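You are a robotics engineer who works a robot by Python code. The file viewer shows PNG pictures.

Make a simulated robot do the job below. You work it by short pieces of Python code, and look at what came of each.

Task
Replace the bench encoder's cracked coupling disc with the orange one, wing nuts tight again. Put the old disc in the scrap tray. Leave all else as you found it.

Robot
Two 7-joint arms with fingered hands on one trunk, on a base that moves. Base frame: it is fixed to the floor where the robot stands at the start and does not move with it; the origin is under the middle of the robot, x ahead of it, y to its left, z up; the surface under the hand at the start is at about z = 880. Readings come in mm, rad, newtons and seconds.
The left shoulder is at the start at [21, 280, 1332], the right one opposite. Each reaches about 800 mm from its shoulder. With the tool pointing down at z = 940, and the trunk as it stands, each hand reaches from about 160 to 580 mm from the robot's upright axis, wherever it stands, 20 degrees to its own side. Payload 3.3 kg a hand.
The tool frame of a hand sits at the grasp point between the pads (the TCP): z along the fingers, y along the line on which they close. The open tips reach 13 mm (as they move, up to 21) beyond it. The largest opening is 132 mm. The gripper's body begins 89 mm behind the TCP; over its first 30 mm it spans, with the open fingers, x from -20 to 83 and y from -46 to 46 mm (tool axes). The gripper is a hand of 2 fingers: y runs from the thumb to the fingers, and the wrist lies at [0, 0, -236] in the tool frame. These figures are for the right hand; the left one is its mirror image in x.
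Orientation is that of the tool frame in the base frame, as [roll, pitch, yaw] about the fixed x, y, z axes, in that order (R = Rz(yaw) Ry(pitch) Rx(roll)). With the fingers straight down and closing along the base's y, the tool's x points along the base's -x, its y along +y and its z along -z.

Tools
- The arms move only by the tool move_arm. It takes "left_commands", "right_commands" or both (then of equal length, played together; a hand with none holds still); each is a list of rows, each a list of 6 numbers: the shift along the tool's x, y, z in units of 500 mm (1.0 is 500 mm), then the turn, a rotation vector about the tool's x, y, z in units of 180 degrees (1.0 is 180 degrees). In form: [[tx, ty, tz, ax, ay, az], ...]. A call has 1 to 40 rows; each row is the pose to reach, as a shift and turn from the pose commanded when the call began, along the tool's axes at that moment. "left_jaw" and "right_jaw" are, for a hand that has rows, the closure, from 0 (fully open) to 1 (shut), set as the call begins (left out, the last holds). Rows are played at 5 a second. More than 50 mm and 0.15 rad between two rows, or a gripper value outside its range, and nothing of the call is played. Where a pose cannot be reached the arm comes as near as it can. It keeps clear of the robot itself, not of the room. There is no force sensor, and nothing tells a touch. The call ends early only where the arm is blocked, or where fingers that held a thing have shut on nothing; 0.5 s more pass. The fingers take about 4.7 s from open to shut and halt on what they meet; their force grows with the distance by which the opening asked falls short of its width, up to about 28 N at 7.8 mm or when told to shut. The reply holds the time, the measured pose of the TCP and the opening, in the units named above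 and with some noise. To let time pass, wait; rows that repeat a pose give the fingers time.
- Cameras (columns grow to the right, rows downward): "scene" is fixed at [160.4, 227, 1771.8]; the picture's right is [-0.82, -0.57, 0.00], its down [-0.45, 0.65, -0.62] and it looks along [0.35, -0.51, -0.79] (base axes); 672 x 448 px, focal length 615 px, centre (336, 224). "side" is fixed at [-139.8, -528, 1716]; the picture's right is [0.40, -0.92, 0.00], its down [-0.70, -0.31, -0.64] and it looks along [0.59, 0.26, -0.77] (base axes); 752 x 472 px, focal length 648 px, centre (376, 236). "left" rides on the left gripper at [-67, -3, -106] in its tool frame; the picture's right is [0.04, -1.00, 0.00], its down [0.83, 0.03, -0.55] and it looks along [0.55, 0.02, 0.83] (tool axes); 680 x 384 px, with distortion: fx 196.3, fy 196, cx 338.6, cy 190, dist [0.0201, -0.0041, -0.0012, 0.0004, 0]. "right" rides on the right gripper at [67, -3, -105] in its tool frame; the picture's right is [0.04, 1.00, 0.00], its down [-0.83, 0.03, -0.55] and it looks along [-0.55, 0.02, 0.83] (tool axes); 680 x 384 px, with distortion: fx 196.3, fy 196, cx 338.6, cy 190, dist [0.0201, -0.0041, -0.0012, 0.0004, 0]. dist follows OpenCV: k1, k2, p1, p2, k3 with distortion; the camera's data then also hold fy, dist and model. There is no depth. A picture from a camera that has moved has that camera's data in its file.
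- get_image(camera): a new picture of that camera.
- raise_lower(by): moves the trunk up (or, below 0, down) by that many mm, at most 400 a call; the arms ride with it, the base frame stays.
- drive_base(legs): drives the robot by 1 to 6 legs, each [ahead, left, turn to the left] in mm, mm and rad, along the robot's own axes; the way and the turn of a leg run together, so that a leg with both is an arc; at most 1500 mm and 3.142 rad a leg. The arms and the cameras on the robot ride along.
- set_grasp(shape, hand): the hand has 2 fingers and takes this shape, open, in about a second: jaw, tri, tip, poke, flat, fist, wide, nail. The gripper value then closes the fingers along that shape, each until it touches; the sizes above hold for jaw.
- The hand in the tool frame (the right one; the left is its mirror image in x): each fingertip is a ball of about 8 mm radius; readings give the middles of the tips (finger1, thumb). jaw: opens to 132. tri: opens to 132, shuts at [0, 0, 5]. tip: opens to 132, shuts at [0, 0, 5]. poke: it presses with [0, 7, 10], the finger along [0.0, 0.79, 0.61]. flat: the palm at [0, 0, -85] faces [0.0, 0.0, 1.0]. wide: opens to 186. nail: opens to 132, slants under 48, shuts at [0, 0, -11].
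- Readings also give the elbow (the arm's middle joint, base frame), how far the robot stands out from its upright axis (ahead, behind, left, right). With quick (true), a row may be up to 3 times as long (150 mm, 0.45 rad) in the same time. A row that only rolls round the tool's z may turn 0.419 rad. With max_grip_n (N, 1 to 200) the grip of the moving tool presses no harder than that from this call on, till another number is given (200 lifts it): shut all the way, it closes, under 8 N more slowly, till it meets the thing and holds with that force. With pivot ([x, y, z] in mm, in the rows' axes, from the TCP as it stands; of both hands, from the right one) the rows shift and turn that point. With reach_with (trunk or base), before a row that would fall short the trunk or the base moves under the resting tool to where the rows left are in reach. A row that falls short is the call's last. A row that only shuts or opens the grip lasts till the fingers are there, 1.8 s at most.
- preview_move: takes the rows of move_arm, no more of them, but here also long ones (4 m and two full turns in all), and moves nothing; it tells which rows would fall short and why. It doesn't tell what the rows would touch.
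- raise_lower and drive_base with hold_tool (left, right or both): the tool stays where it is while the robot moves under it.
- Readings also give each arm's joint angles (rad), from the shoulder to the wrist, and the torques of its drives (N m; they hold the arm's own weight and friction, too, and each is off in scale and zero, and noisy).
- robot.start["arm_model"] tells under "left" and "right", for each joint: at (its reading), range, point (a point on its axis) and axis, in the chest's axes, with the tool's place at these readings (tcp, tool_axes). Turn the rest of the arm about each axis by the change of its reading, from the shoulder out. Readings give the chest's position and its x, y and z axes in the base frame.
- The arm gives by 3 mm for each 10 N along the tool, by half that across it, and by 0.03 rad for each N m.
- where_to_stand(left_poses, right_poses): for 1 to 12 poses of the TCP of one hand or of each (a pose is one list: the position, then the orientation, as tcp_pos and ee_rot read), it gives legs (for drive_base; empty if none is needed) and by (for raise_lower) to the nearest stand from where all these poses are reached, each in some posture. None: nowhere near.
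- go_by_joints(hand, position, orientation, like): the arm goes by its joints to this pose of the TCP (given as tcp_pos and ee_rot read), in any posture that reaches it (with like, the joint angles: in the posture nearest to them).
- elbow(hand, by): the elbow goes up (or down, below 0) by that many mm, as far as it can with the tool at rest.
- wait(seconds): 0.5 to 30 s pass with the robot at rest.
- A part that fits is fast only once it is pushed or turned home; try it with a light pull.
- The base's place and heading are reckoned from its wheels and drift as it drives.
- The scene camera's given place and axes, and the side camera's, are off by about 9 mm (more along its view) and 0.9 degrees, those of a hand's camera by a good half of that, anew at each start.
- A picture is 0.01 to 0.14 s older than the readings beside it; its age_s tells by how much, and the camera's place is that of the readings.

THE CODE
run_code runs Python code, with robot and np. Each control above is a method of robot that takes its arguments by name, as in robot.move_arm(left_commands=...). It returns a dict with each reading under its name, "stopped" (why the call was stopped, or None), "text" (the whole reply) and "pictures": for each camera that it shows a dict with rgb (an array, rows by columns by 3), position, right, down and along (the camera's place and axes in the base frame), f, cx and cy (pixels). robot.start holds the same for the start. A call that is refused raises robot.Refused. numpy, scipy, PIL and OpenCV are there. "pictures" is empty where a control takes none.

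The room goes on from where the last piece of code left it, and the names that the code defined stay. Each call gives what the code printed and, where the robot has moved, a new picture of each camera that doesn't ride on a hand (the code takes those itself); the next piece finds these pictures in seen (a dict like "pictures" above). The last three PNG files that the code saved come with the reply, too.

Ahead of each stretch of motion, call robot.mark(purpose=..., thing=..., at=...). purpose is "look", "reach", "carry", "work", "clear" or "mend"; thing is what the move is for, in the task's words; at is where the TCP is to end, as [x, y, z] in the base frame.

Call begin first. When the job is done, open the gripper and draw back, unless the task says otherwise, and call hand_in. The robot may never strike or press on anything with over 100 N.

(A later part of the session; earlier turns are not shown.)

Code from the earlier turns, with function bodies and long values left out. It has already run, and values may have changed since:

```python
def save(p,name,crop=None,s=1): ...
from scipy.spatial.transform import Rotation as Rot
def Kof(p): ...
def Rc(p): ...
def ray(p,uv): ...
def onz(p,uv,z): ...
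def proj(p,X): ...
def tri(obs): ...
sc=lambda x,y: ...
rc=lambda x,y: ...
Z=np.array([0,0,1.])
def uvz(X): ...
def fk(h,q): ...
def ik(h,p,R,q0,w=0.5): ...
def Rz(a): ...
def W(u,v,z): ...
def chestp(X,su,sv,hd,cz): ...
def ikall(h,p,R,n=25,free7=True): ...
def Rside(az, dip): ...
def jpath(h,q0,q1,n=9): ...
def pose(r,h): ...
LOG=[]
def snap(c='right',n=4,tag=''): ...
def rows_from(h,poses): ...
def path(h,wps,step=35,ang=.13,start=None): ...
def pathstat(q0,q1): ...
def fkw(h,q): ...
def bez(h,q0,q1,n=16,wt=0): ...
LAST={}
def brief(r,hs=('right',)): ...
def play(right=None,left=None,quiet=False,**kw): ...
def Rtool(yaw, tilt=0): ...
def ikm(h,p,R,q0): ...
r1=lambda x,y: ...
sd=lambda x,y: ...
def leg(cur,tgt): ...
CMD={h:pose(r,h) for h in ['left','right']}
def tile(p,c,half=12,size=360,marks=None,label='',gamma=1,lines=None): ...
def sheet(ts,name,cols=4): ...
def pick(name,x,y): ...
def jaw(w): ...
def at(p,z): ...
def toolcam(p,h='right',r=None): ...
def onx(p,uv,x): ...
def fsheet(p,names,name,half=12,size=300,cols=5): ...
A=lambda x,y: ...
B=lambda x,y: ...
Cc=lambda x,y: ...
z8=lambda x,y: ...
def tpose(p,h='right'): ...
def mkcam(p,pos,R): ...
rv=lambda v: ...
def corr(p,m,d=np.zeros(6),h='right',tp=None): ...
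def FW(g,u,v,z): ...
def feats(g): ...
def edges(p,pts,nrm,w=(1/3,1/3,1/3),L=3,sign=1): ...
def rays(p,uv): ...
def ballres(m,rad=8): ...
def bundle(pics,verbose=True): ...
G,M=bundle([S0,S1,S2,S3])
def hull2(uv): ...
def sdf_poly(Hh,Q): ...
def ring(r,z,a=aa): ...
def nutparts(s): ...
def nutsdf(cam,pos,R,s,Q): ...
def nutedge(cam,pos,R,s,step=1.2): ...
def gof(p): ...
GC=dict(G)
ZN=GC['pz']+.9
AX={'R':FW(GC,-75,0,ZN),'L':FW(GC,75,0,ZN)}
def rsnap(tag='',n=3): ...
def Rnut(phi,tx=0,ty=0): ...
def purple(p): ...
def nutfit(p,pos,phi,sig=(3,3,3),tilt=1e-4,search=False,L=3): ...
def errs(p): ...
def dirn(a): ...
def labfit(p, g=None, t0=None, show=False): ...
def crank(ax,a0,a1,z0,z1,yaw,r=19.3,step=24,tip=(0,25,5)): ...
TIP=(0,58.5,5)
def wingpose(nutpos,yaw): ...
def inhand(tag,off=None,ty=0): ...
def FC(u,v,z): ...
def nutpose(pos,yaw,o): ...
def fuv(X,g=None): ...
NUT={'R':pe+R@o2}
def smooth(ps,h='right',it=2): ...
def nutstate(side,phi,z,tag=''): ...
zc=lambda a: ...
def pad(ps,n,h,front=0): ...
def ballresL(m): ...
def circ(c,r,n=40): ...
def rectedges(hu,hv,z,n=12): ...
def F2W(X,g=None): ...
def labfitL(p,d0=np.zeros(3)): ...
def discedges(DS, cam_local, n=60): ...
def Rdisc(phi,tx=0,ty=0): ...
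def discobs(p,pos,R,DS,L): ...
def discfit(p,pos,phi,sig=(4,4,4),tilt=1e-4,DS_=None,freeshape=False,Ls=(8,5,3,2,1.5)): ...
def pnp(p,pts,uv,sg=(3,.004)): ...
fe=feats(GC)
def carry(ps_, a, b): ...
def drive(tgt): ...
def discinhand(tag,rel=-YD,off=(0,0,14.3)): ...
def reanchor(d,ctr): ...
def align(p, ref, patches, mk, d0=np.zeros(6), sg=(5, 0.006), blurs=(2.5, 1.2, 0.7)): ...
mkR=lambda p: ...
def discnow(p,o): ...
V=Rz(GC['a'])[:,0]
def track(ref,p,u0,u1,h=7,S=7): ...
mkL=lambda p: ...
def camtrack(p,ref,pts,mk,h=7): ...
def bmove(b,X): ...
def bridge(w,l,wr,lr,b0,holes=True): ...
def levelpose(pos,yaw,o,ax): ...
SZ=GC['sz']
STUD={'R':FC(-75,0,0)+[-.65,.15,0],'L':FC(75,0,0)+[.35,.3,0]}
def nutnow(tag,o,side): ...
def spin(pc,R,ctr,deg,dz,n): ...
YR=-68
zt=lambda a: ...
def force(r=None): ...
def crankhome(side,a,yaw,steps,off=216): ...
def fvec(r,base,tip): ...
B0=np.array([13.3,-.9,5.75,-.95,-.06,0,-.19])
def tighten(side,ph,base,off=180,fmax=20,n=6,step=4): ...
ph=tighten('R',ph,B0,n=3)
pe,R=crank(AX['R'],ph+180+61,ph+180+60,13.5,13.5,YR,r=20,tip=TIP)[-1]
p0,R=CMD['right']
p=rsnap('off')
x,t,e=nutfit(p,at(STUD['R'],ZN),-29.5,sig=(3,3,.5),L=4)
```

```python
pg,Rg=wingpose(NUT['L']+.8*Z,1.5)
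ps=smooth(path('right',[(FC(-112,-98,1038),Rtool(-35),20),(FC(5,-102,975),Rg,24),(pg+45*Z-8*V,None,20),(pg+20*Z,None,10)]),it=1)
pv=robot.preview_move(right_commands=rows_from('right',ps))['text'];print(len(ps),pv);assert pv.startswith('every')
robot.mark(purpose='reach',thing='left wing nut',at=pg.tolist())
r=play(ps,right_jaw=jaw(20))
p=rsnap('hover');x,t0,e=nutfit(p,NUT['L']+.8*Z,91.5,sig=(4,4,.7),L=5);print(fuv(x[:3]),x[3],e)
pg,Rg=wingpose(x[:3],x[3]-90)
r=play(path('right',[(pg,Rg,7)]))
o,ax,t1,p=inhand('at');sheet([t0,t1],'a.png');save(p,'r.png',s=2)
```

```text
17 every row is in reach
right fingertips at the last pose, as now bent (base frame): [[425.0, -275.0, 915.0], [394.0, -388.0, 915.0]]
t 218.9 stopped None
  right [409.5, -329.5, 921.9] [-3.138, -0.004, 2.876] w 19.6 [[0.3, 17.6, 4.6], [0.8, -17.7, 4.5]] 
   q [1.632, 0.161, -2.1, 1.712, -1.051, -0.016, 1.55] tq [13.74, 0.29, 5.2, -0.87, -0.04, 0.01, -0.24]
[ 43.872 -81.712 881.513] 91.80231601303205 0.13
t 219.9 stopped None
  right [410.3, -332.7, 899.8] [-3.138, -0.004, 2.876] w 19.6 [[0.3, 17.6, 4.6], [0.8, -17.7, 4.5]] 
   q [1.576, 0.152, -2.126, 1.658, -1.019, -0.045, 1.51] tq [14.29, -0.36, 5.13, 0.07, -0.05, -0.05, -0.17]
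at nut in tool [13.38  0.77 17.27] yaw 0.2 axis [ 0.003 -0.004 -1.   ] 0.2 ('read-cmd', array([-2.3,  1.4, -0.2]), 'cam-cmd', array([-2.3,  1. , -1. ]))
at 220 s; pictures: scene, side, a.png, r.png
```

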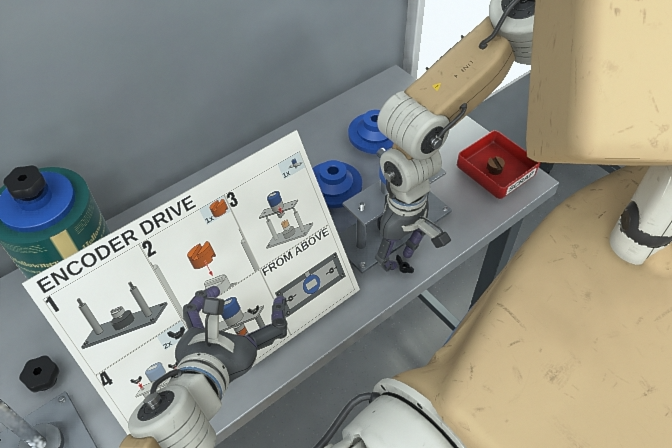

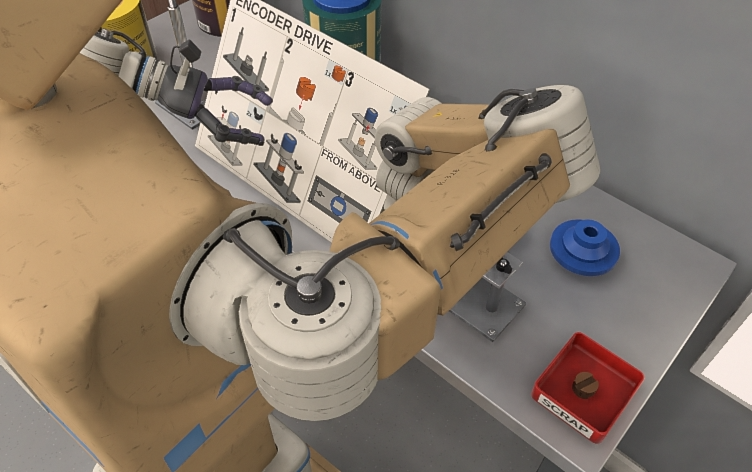

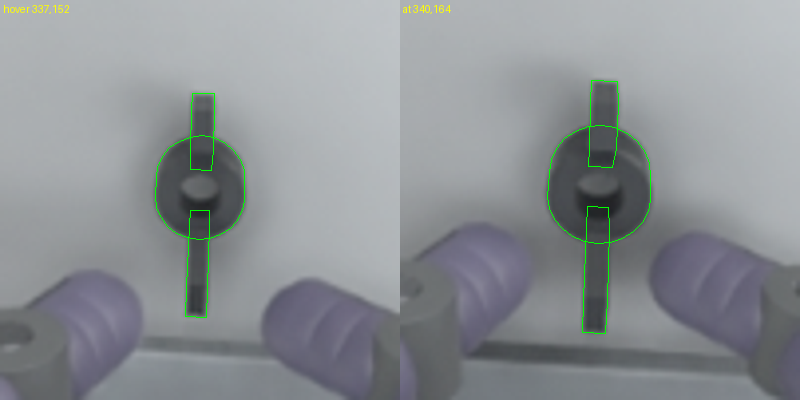

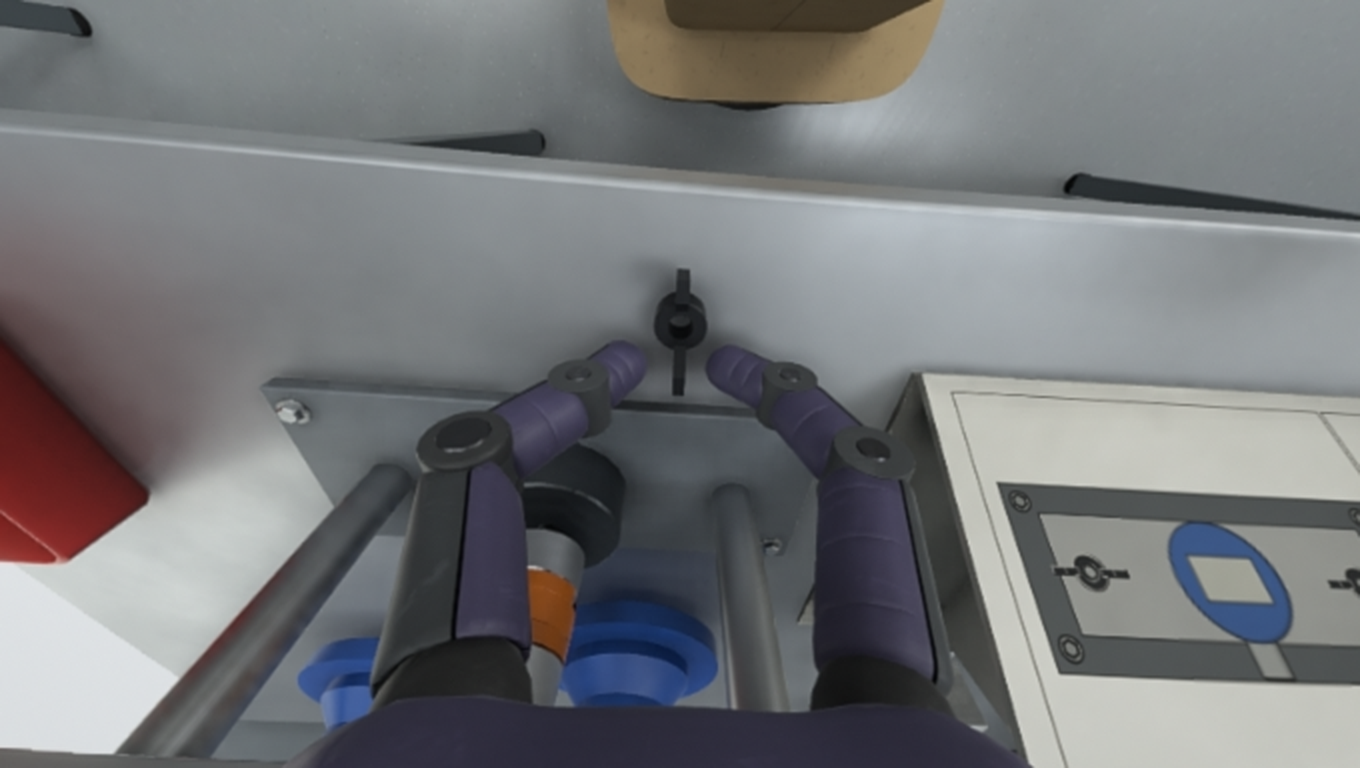

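```python
pg=pg+1.0*Rg[:,1]-.6*Rg[:,0]+.6*Z
r=play([(pg,Rg)]*5,right_jaw=1,max_grip_n=200)
robot.mark(purpose='carry',thing='left wing nut',at=wingpose(FC(75,0,ZN+5),-76)[0].tolist())
r=play(path('right',[(pg+16*Z-2*V,None,8),(pg+45*Z-9*V,None,15)]))
o,ax,t0,p=inhand('lifted',[14.3,-.5,16.5]);oL,axL=o,ax
assert abs(o[2]-17)<3 and abs(ax[0])<.15 and abs(ax[1])<.15
ps=smooth(path('right',[(*levelpose(FC(54,-100,ZN-5),-18,o,ax),22),(*levelpose(FC(71,-60,SZ+19),-60,o,ax),18),(*levelpose(FC(75,-4,SZ+20),-76,o,ax),18),(*levelpose(FC(75,0,SZ+12),-76,o,ax),5)]),it=1)
pv=robot.preview_move(right_commands=rows_from('right',ps))['text'];print(len(ps),pv);assert pv.startswith('every')
r=play(ps)
o,ax,X,t1,p=nutnow('over',o,'L')
sheet([t0,t1,tile(p,(338,150),30,400,gamma=.6,lines=[proj(p['c'],circ(at(STUD['L'],GC['pz']),5.1))])],'a.png');save(p,'r.png',s=2)
```

```text
t 221.4 stopped None
  right [412.0, -332.8, 899.5] [-3.138, -0.002, 2.876] w 1.7 [[-0.3, 7.8, 3.7], [0.5, -6.1, 3.3]] 
   q [1.574, 0.15, -2.126, 1.655, -1.019, -0.045, 1.508] tq [13.88, -0.4, 5.01, -0.41, -0.1, 0.02, -0.2]
t 222.8 stopped None
  right [404.1, -328.0, 943.8] [-3.14, -0.002, 2.876] w 1.7 [[-0.3, 7.8, 3.7], [0.5, -6.1, 3.3]] 
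   q [1.686, 0.176, -2.079, 1.792, -1.072, 0.003, 1.606] tq [13.92, -0.27, 5.29, -0.88, -0.15, 0.11, -0.22]
lifted nut in tool [13.62 -0.07 16.12] yaw 0.1 axis [ 0.027  0.072 -0.997] 0.18 ('read-cmd', array([-0.8,  2.7, -1.8]), 'cam-cmd', array([-0.9,  2.8,  0.7]))
14 every row is in reach
right fingertips at the last pose, as now bent (base frame): [[492.0, -337.0, 1028.0], [478.0, -337.0, 1028.0]]
t 226.0 stopped None
  right [484.6, -336.4, 1031.0] [3.068, -0.029, 1.528] w 1.7 [[-0.3, 7.8, 3.7], [0.5, -6.1, 3.3]] 
   q [1.777, 0.197, -1.862, 1.546, -1.267, 0.145, 2.721] tq [14.97, -0.11, 5.68, -1.15, 0.08, -0.09, -0.15]
over nut in tool [13.7  -0.27 15.92] yaw 0.1 axis [ 0.028  0.081 -0.996] 0.2 ('read-cmd', array([ 0.4,  2.2, -1.7]), 'cam-cmd', array([ 0.2,  0.8, -1.3]))
   label (array([ 0.2 ,  1.77, -0.8 ]), 0.2, 48) nut - stud [-0.46  1.6 ] height over seat 24.44 axis [ 0.008 -0.002  1.   ]
at 226 s; pictures: scene, side, a.png, r.png
```

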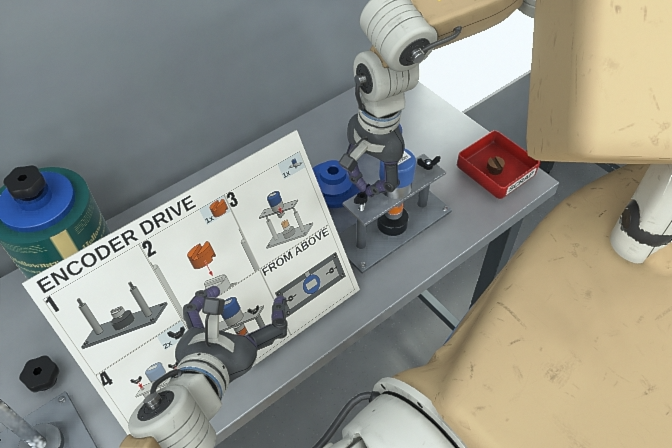

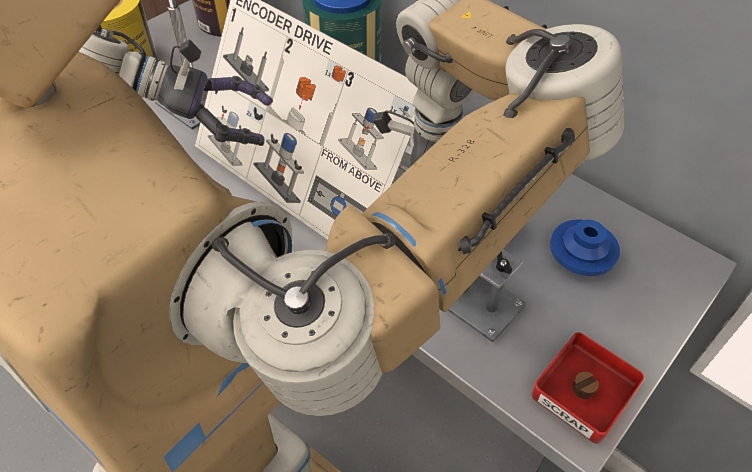

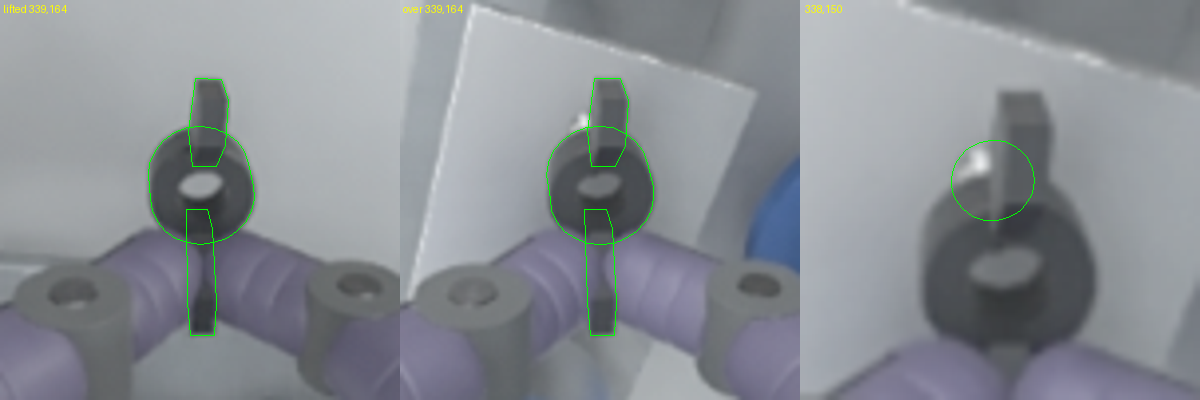

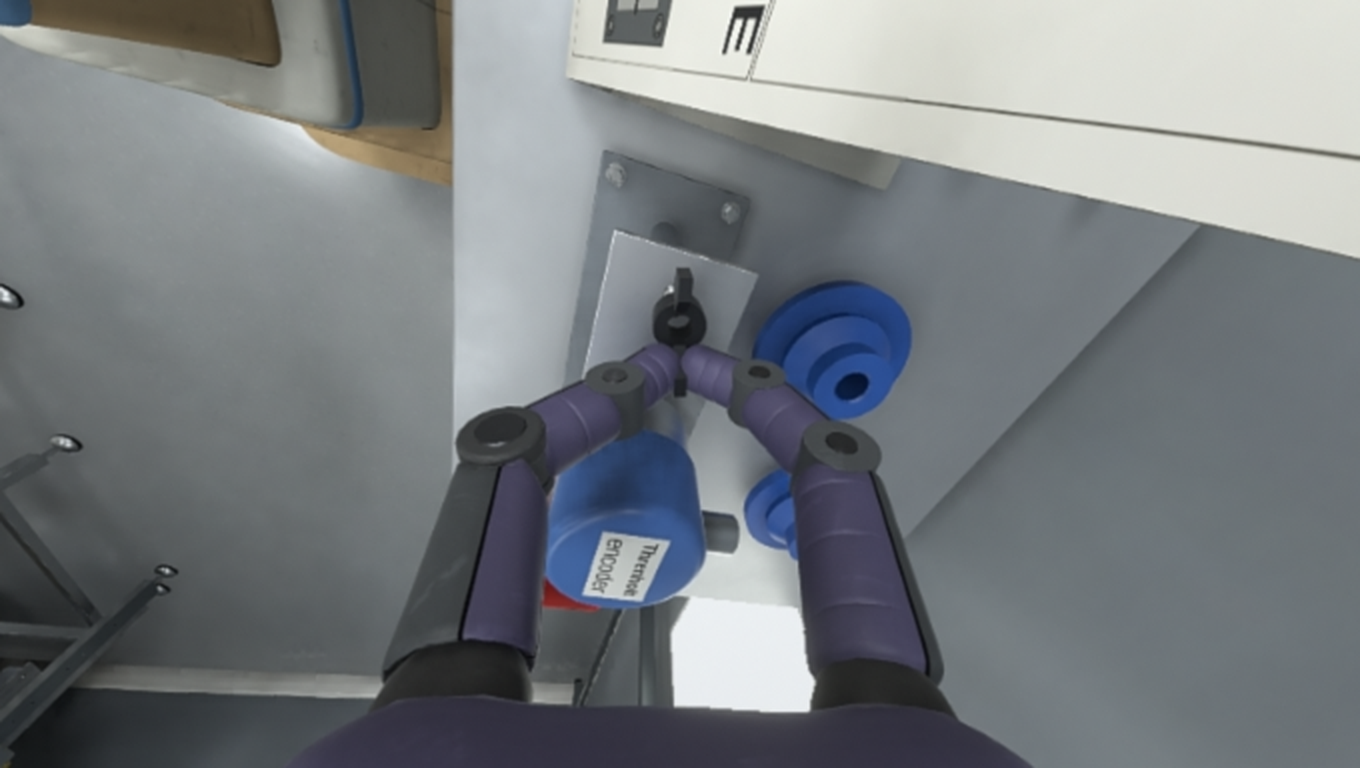

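```python
oL=o;pc,Rc_=CMD['right'];pc=pc+at(STUD['L'],ZN+16)-X
r=play(path('right',[(pc,Rc_,3.5)]))
o,ax,X,t1,p=nutnow('near',o,'L');t,R=p['true'];X=t+R@oL;print('with the free-air hold',(X-STUD['L'])[:2],X[2]-ZN)
sheet([t1,tile(p,(338,150),30,400,gamma=.6,lines=[proj(p['c'],circ(at(STUD['L'],GC['pz']),5.1))])]+[tile(p,proj(p['c'],fe[k])[0],10,400,marks=proj(p['c'],fe[k])) for k in ('pFL','pBL')],'a.png')
```

```text
t 227.1 stopped None
  right [484.0, -337.2, 1022.8] [3.071, -0.027, 1.52] w 1.7 [[-0.3, 7.8, 3.7], [0.5, -6.1, 3.3]] 
   q [1.758, 0.197, -1.869, 1.541, -1.258, 0.127, 2.724] tq [14.82, 0.3, 5.66, -1.3, 0.1, -0.08, -0.22]
near nut in tool [13.76 -0.29 15.93] yaw 0.1 axis [ 0.024  0.083 -0.996] 0.25 ('read-cmd', array([-0.7,  3. , -1.5]), 'cam-cmd', array([-1.9,  0.4, -0.7]))
   label (array([-0.69,  1.87, -1.21]), 0.17, 48) nut - stud [-0.81  0.12] height over seat 15.55 axis [ 0.011 -0.004  1.   ]
with the free-air hold [-0.792  0.058] 15.561556812956496
at 227 s; pictures: scene, side, a.png
```

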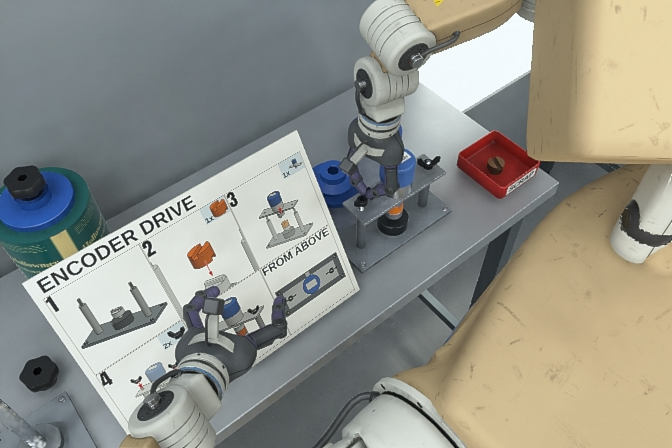

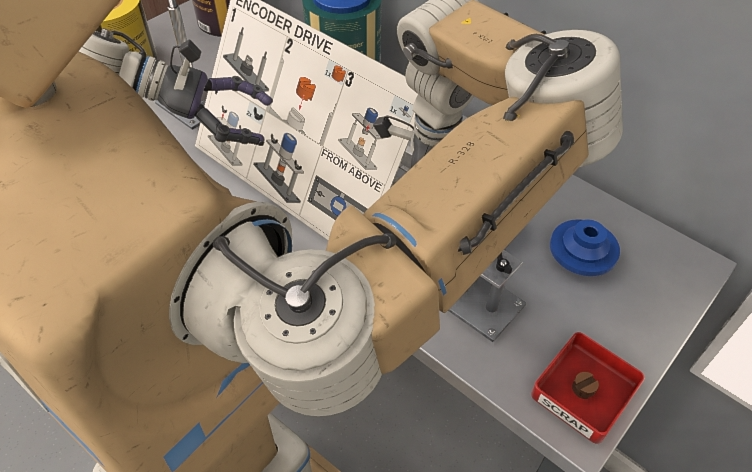

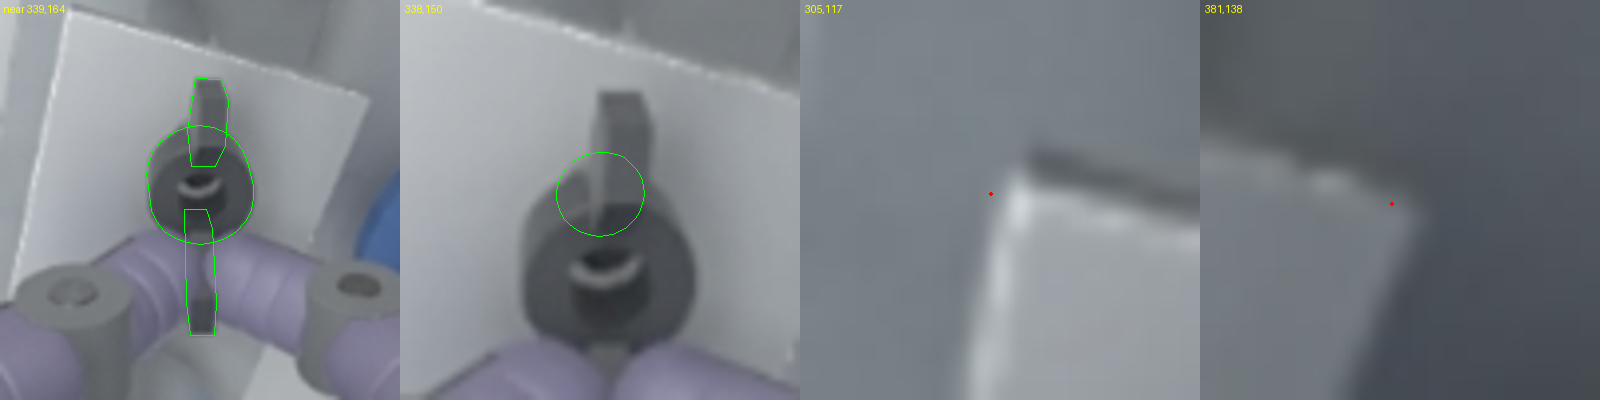

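```python
pc=pc+[1.0,-.05,0]
r=play([(pc,Rc_),(pc,Rc_)]+[(pc-k*1.25*Z,Rc_) for k in (1,2,3,4)]);pc=CMD['right'][0]
o,ax,X,t1,p=nutnow('in',o,'L');ts=[t1,tile(p,(338,160),30,400,gamma=.6)];print(force())
if X[2]-ZN<11.5 and abs(ax[0]-.025)<.06 and force()<3:
    dz=X[2]-ZN-4.7
    r=play([(pc-k*dz/4*Z,Rc_) for k in (1,2,3,4)]);pc=CMD['right'][0]
    o,ax,X,t1,p=nutnow('down',o,'L');ts+=[t1,tile(p,(338,160),30,400,gamma=.6)];print(force())
sheet(ts,'a.png')
```

```text
t 228.4 stopped None
  right [484.7, -337.8, 1017.7] [3.071, -0.027, 1.52] w 1.7 [[-0.3, 7.8, 3.7], [0.5, -6.1, 3.3]] 
   q [1.747, 0.195, -1.874, 1.534, -1.251, 0.12, 2.719] tq [15.0, 0.38, 5.82, -0.94, 0.07, -0.12, -0.18]
in nut in tool [13.61 -0.32 16.11] yaw 0.1 axis [ 0.029  0.085 -0.996] 0.22 ('read-cmd', array([-1. ,  2.5, -1.6]), 'cam-cmd', array([-1.3, -0.5, -0.2]))
   label (array([-1.06,  2.07, -0.92]), 0.18, 48) nut - stud [-0.21  0.13] height over seat 10.65 axis [0.014 0.001 1.   ]
0.677219067204989
t 229.4 stopped None
  right [484.1, -338.8, 1012.7] [3.07, -0.026, 1.52] w 1.8 [[0.4, 6.7, 3.6], [0.5, -6.1, 3.3]] 
   q [1.735, 0.194, -1.878, 1.527, -1.244, 0.113, 2.712] tq [15.06, 0.99, 4.98, -2.31, 0.02, -0.75, -0.2]
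down nut in tool [13.83 -0.58 15.78] yaw 1.1 axis [ 0.023  0.074 -0.997] 0.37 ('read-cmd', array([-1.6,  1.5, -0.6]), 'cam-cmd', array([-1.2,  0.6,  1.9]))
   label (array([-1.03,  2.06,  0.41]), 0.19, 48) nut - stud [-0.47  0.35] height over seat 6.36 axis [ 0.001 -0.005  1.   ]
3.1259916785374524
at 229 s; pictures: scene, side, a.png
```

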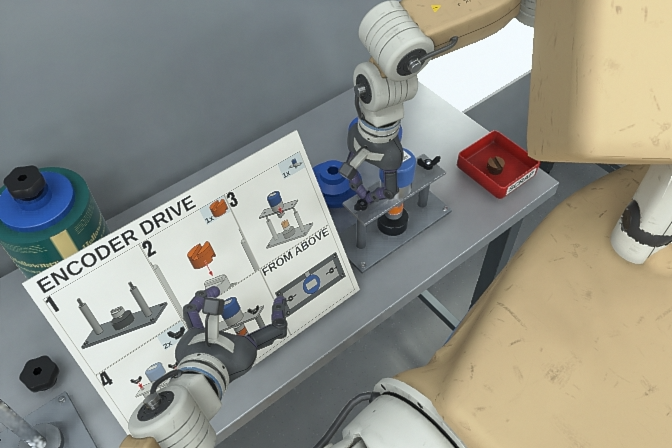

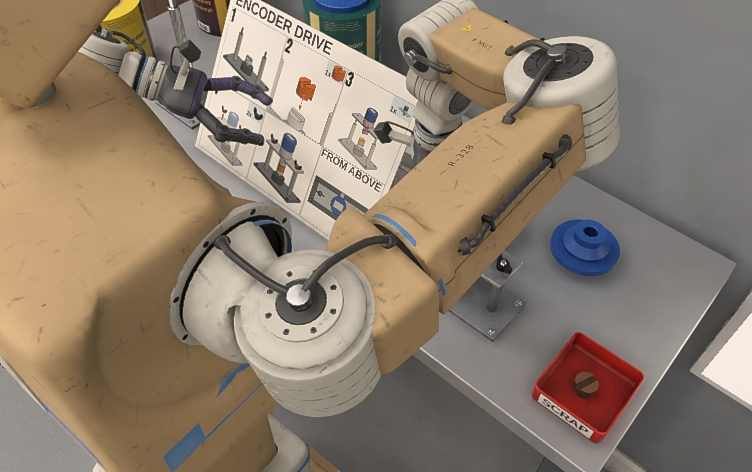

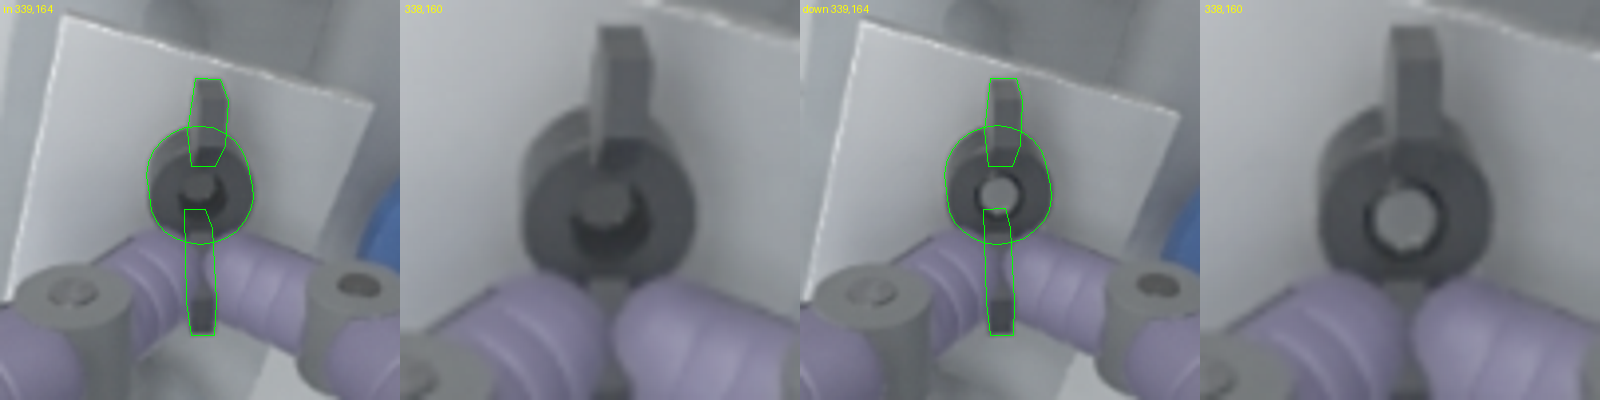

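```python
robot.mark(purpose='work',thing='left wing nut',at=pc.tolist())
r=play(spin(pc,Rc_,pc+Rc_@o,-12,0,2))
AX['L']=at(STUD['L'],ZN)+[.5,-1.7,.5];YL=-74
pe,R=crank(AX['L'],256,255,zt(255),zt(255),YL,r=19,tip=TIP)[-1];p0,R0=CMD['right'];dr=Rot.from_matrix(R@R0.T).as_rotvec()
ps=[(p0+(pe-p0)*s,rv(dr*s)@R0) for s in np.clip((np.arange(1,19)-2)/16,0,1)]
a=-110;assert not r['stopped']
ps+=crank(AX['L'],255,a,zt(255),zt(a),YL,r=19,tip=TIP)
pv=robot.preview_move(right_commands=rows_from('right',ps))['text'];print(len(ps),pv);assert pv.startswith('every')
r=play(ps,right_jaw=jaw(100))
z,ph,t,p=nutstate('L',a-196,zt(a)-13,f'b{a}');sheet([t,tile(p,proj(p['c'],AX['L']+15*Z)[0],30,400,gamma=.6)],'a.png');print(force())
```

```text
t 230.2 stopped None
  right [482.7, -337.9, 1011.6] [3.071, -0.025, 1.316] w 1.8 [[0.4, 6.7, 3.6], [0.5, -6.1, 3.3]] 
   q [1.733, 0.185, -1.871, 1.531, -1.264, 0.101, 2.93] tq [13.79, -0.33, 5.73, -1.81, 0.26, -0.29, -0.17]
34 every row is in reach
right fingertips at the last pose, as now bent (base frame): [[450.0, -335.0, 1009.0], [437.0, -335.0, 1010.0]]
t 238.9 stopped None
  right [442.2, -334.7, 1013.7] [-3.139, 0.002, 1.557] w 105.5 [[-0.1, 62.8, 5.1], [0.1, -60.0, 4.1]] 
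   q [1.791, 0.194, -1.937, 1.681, -1.229, 0.175, 2.812] tq [14.28, 0.12, 4.91, -1.23, -0.65, 0.31, -0.11]
b-110 nut [-0.13  0.37  3.92] -307.5 0.22 hand True (array([-1.85,  1.19,  0.35]), 0.18, 48) ('read-cmd', array([-1.3,  1.8, -0.7]), 'cam-cmd', array([-2.7, -0.6,  0.8]))
2.295826220049559
at 239 s; pictures: scene, side, a.png
```

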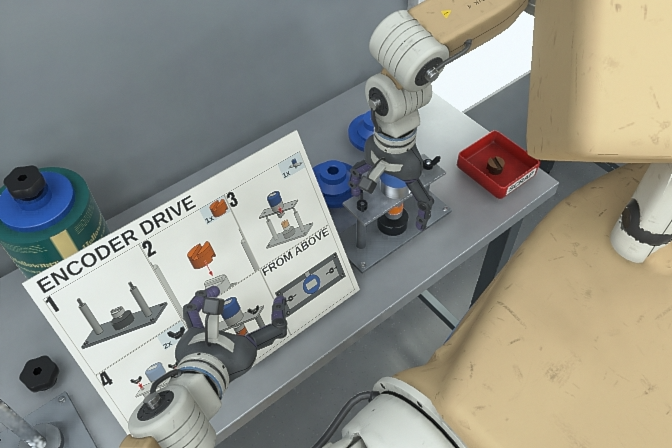

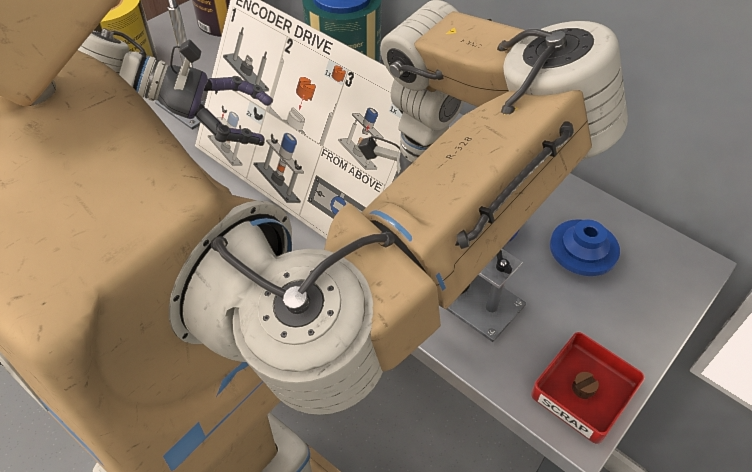

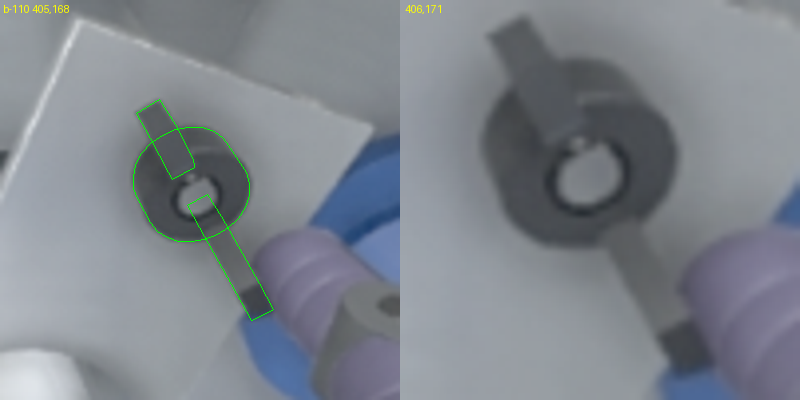

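```python
a1=a-720
r=play(crank(AX['L'],a,a1,zt(a),zt(a1),YL,r=19,tip=TIP));a=a1
z,ph,t,p=nutstate('L',a-196,zt(a)-13,f'b{a}');print(force());sheet([t],'b.png')
assert abs(ph-(a-197))<12 and 1<z<2.2 and force()<5
a,ph,p=crankhome('L',a,YL,[360,30,30,30,30])
BL0=np.array([14.2,.4,5.6,-1.2,-.04,0,-.21]);f=fvec(LAST['r'],BL0,(0,61,5));print('tangential',round(-f@dirn(ph+270),1),'radial',round(f@dirn(ph+180),1))
```

```text
t 245.4 stopped None
  right [442.6, -335.7, 1009.6] [-3.14, 0.002, 1.557] w 103.3 [[-1.1, 61.9, 3.5], [0.6, -58.6, 5.6]] 
   q [1.791, 0.187, -1.95, 1.674, -1.215, 0.176, 2.812] tq [13.81, -0.01, 5.03, -1.11, -0.67, 0.29, -0.08]
b-830 nut [-0.08  0.23  1.47] -1025.8 0.23 hand True (array([-0.72,  1.6 , -0.75]), 0.18, 48) ('read-cmd', array([-0.9,  0.8, -2.3]), 'cam-cmd', array([0. , 1. , 0.5]))
2.3060583823775582
a-1190 nut [-0.09  0.08  0.03] -1382.6 0.28 hand True (array([-0.55,  3.32,  1.26]), 0.17, 48) ('read-cmd', array([-0.7,  3.8,  0.9]), 'cam-cmd', array([-1.1,  1.1,  1.7]))
    lag 23 force 2.4 [-1.1, 61.9, 3.5] [-0.66, 0.33, -0.13]
a-1220 nut [-0.37  0.43  0.04] -1430.5 0.19 hand True (array([-1.51,  1.56,  0.51]), 0.18, 48) ('read-cmd', array([-1.8,  1.1, -1.2]), 'cam-cmd', array([-1.9, -0.1,  0.6]))
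    lag 5 force 2.8 [-0.2, 58.9, 5.3] [-0.51, 0.58, -0.15]
a-1250 nut [-0.36  0.79  0.32] -1453.5 0.19 hand True (array([-0.86,  0.54,  0.31]), 0.37, 43) ('read-cmd', array([-1.2,  1. ,  0.5]), 'cam-cmd', array([-1.7, -1.7,  0.4]))
    lag 12 force 3.6 [-0.2, 58.9, 5.3] [-0.38, 0.84, -0.24]
a-1280 nut [-0.55  0.95  0.42] -1466.8 0.22 hand True (array([ 1.08, -0.23, -0.67]), 0.28, 31) ('read-cmd', array([ 2.1, -1.2, -1.5]), 'cam-cmd', array([ 1.7, -2.2, -0.6]))
    lag 29 force 6.1 [-0.2, 60.7, 4.9] [0.49, 1.41, -0.37]
a-1310 nut [-0.15  0.63 -0.46] -1482.4 0.25 hand True (array([ 1.31, -3.63, -0.33]), 0.3, 24) ('read-cmd', array([ 2.9, -3.5, -1.7]), 'cam-cmd', array([ 2.6, -4. ,  0. ]))
    lag 44 force 12.9 [0.3, 63.2, 4.3] [2.09, 2.61, -0.73]
tangential 12.9 radial 3.8
at 253 s; pictures: scene, side, b.png, a.png
```

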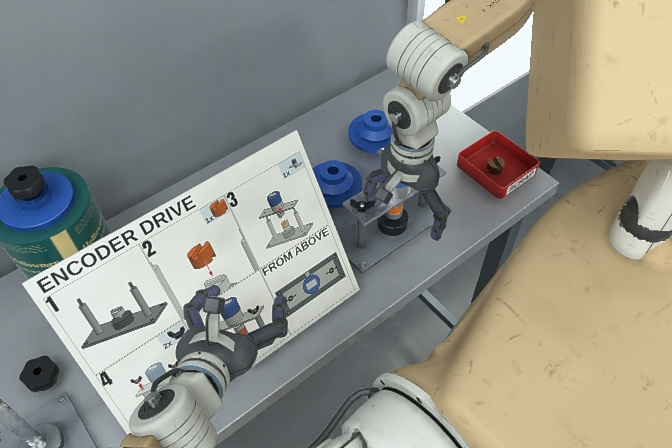

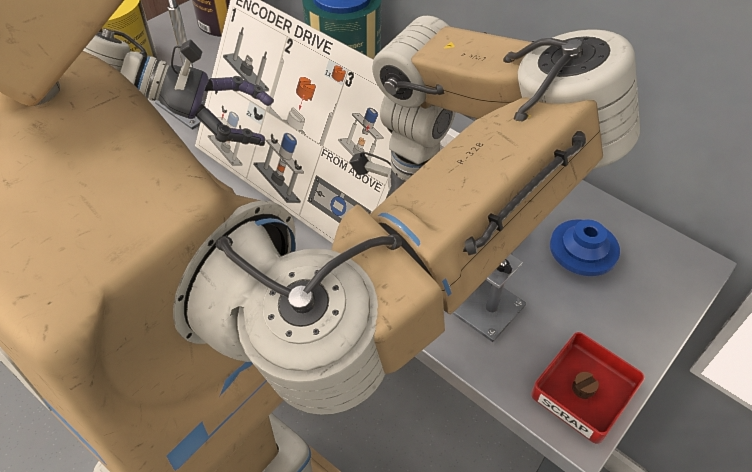

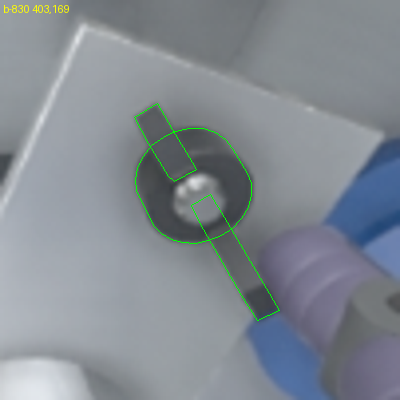

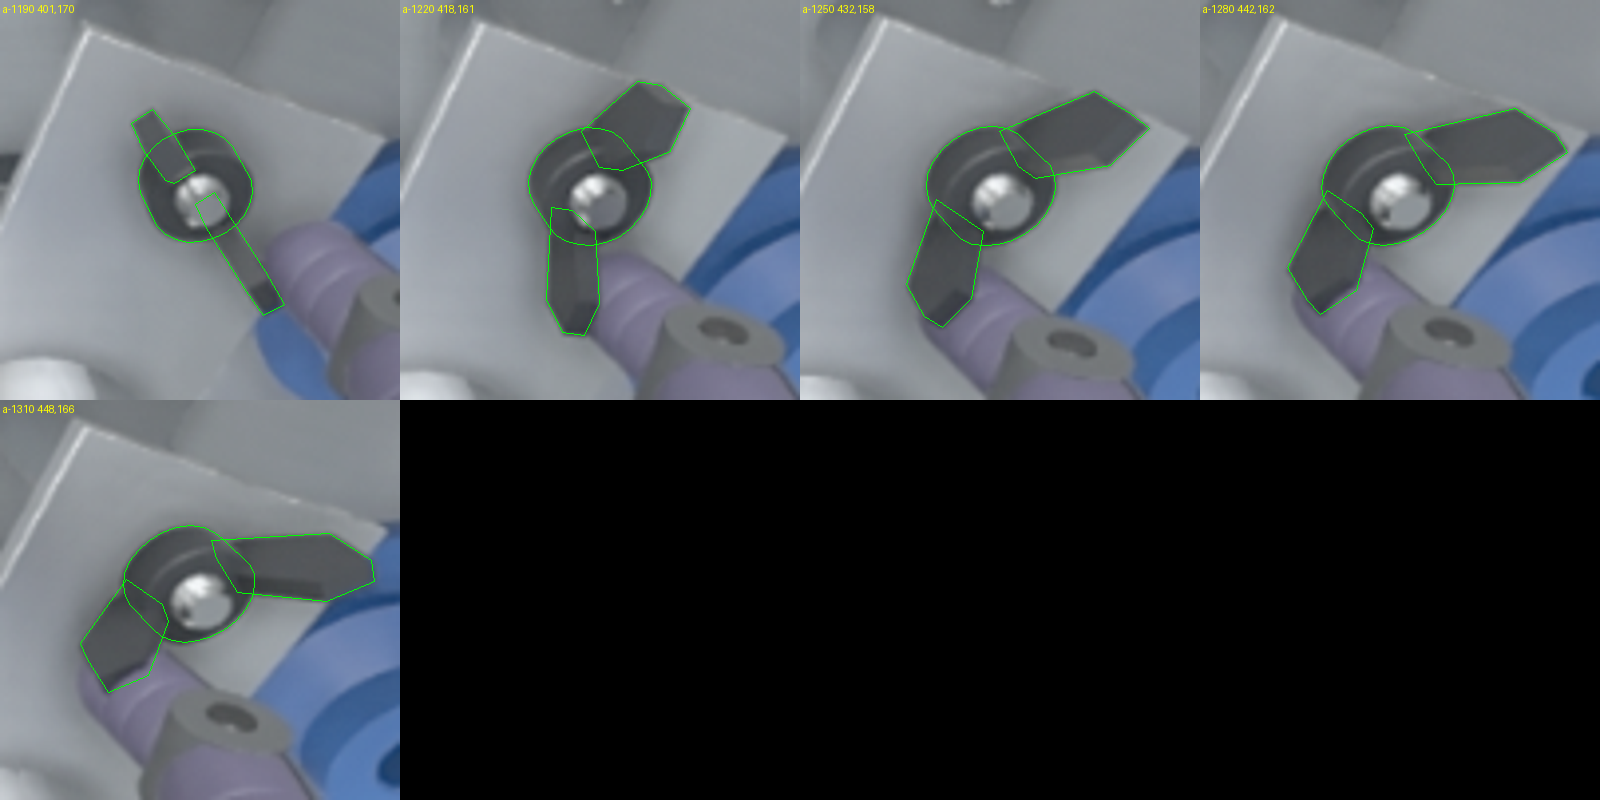

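```python
ph=tighten('L',ph,BL0,n=3,fmax=18.5,step=3.5)
for q in LOG:
    if q['tag'] in ('y-80','loose'):
        f=fvec(q['r'],np.array([15.5,.65,5.6,-1.3,-.02,-.02,-.2]),(0,0,5));ph_=10.8 if q['tag']=='y-80' else 36
        print('when first loosened',q['tag'],'torque',round(f@dirn(ph_+270)*.0155-(q['r']['right_joint torques'][6]+.2),3))
```

```text
-1488.8 0.49 tangential 16.4 radial 4.1 z 0.2 lever 16.4 ball z 12.0 [-0.4, 59.0, 4.0]
-1492.3 0.35 tangential 19.5 radial 4.6 z 0.1 lever 15.1 ball z 12.4 [0.4, 58.5, 4.7]
when first loosened y-80 torque 0.102
when first loosened loose torque 0.078
at 255 s; pictures: scene, side, a.png
```

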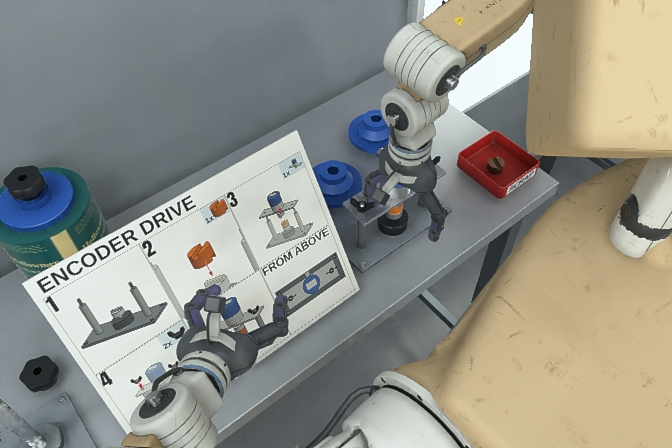

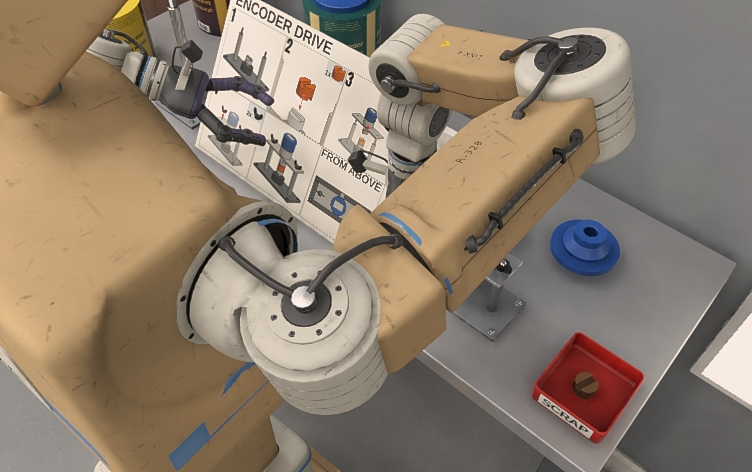

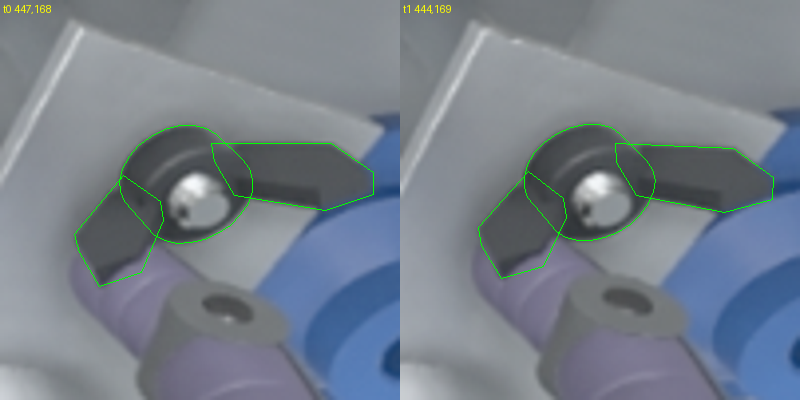

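```python
print(ph, YL, TIP)
print(CMD['right'][0], fuv(CMD['right'][0]))
print(CMD['left'][0], fuv(CMD['left'][0]))
print(LAST['r']['text'])
```

```text
-1492.3384683179686 -74 (0, 58.5, 5)
[ 412.974 -323.666 1010.49 ] [  54.698  -70.132 1010.49 ]
[ 496.068  -50.732 1070.   ] [ 340.  -70. 1070.]
time_s: 254.7
left_tcp_pos: [496.2, -53.7, 1072.6]
left_ee_rot: [3.139, 1.133, 1.977]
left_width: 73.3
left_shape: jaw
left_fingertips: [[0.1, 45.2, 5.9], [0.0, -46.2, 4.3]]
left_joint angles: [0.195, 1.168, -0.635, 2.377, -0.356, -0.284, 2.627]
left_joint torques: [6.75, 6.59, 3.91, 5.45, 1.09, 0.36, 0.15]
left_elbow: [306.5, 390.5, 1205.6]
right_tcp_pos: [416.8, -333.1, 1009.8]
right_ee_rot: [3.139, 0.013, 1.516]
right_width: 101.8
right_shape: jaw
right_fingertips: [[0.4, 58.5, 4.7], [0.6, -58.6, 5.6]]
right_joint angles: [1.78, 0.213, -1.911, 1.829, -1.25, 0.108, 2.978]
right_joint torques: [8.3, -6.34, 10.55, 4.76, 4.38, 3.45, -1.08]
right_elbow: [324.9, -498.6, 1377.8]
right joints allow a turn about the tool's z of: [0.0, -6.109]
trunk travel left (down, up): [-611.0, 150.0]
robot x, y, heading: [109.3, -120.6, -0.248]
stands out: [429.0, 312.0, 612.0, 375.0]
chest position: [112.7, -119.6, 1330.2]
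chest axes: [[0.9692, -0.2461, -0.0096], [0.2461, 0.9692, 0.0011], [0.0091, -0.0034, 1.0]]
at 255 s; pictures: none, as the robot has not moved
```

```python
pe,R=crank(AX['L'],ph+180+76,ph+180+75,13.5,13.5,YL,r=22,tip=TIP)[-1]
endp=FC(-80,-130,1100)
print(fuv(pe), fuv(pe+R@np.array(TIP)))
robot.mark(purpose='clear',thing='left wing nut',at=[float(x) for x in endp])
r=play(path('right',[(pe,R,6)]))
print(r['right_fingertips'], r['right_tcp_pos'], pe)
p=rsnap('off');save(p,'off.png',None,2) if False else None
from PIL import Image
Image.fromarray(p['rgb'].astype(np.uint8)).resize((1360,768),Image.LANCZOS).save('off.png')
```

```text
[  37.481  -46.537 1010.99 ] [  53.606    9.697 1005.99 ]
t 256.2 stopped None
  right [430.3, -346.1, 1010.6] [-3.136, 0.003, 1.556] w 91.0 [[0.6, 54.9, 5.9], [0.6, -58.6, 5.6]] 
   q [1.784, 0.244, -1.932, 1.751, -1.234, 0.145, 2.831] tq [14.47, 0.55, 5.76, -1.2, -0.17, 0.12, -0.23]
[[0.6, 54.9, 5.9], [0.6, -58.6, 5.6]] [430.3, -346.1, 1010.6] [ 430.543 -347.    1010.99 ]
at 256 s; pictures: scene, side, off.png
```

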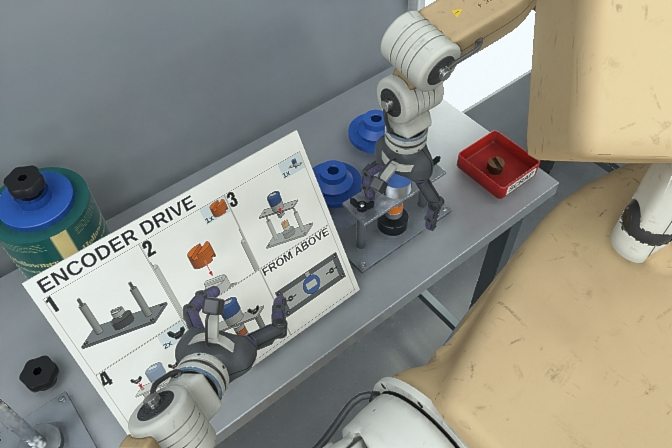

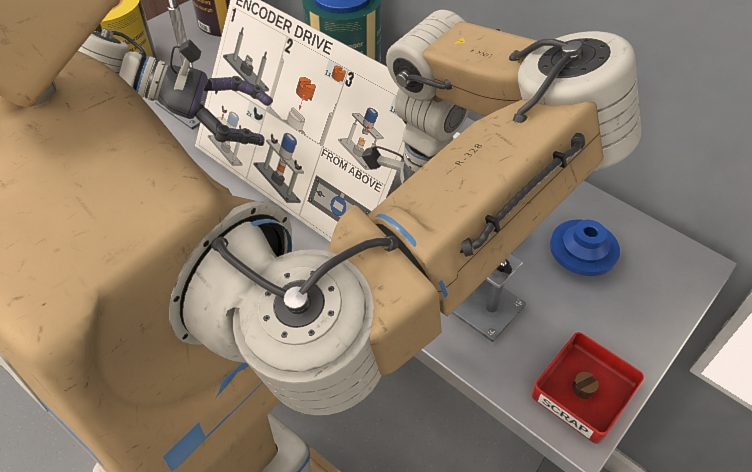

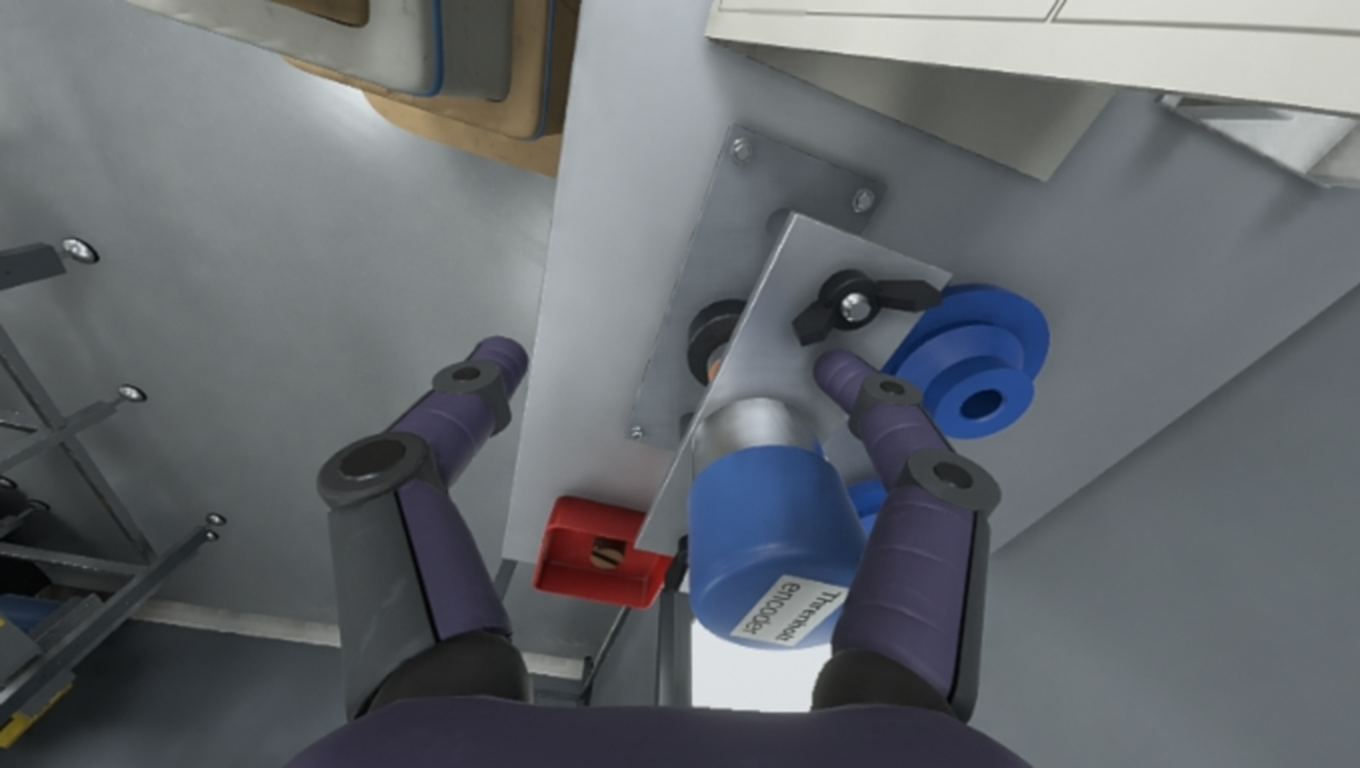

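```python
try:
    z,phi,t,p=nutstate('L',-52.3,0,'Lend')
    Image.fromarray(np.asarray(t).astype(np.uint8)).save('Lend.png')
except Exception as e: print('fit',e)
u0,v0,z0=fuv(CMD['right'][0])
ps=path('right',[(FC(u0+4,v0,1045),None,18),(FC(u0+4,v0-3,1092),None,25),(FC(10,-100,1108),Rtool(-62),30),(FC(-50,-140,1110),Rtool(-45),30)])
ps=smooth(ps,'right',1)
for q,R in ps: print(fuv(q).round(1), fuv(q+R@np.array(TIP)).round(1))
print(robot.preview_move(right_commands=rows_from('right',ps))['text'][:600])
```

```text
Lend nut [-0.67  0.64  0.62] -50.9 0.2 hand True (array([-1.45,  1.05,  0.51]), 0.22, 48) ('read-cmd', array([-0.2,  0.9, -0.4]), 'cam-cmd', array([-1.5,  0.9,  1.1]))
[  39.5  -46.5 1028. ] [  55.6    9.7 1023. ]
[  41.   -46.9 1046.6] [  57.1    9.3 1041.6]
[  41.5  -48.  1068.5] [  57.6    8.2 1063.5]
[  38.9  -53.4 1087.5] [  55.     2.9 1082.5]
[  31.   -66.4 1097.3] [  51.   -11.4 1092.3]
[  20.5  -83.2 1102.7] [  44.3  -29.7 1097.7]
[   7.6  -99.1 1106.8] [  35.1  -47.5 1101.8]
[ -10.  -113.3 1108.7] [  22.4  -64.6 1103.7]
[ -30.  -126.7 1109.3] [   7.1  -81.4 1104.3]
[ -50. -140. 1110.] [  -8.6  -98.6 1105. ]
every row is in reach
right fingertips at the last pose, as now bent (base frame): [[364.0, -376.0, 1103.0], [263.0, -430.0, 1104.0]]
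at 256 s; pictures: scene, side, Lend.png
```

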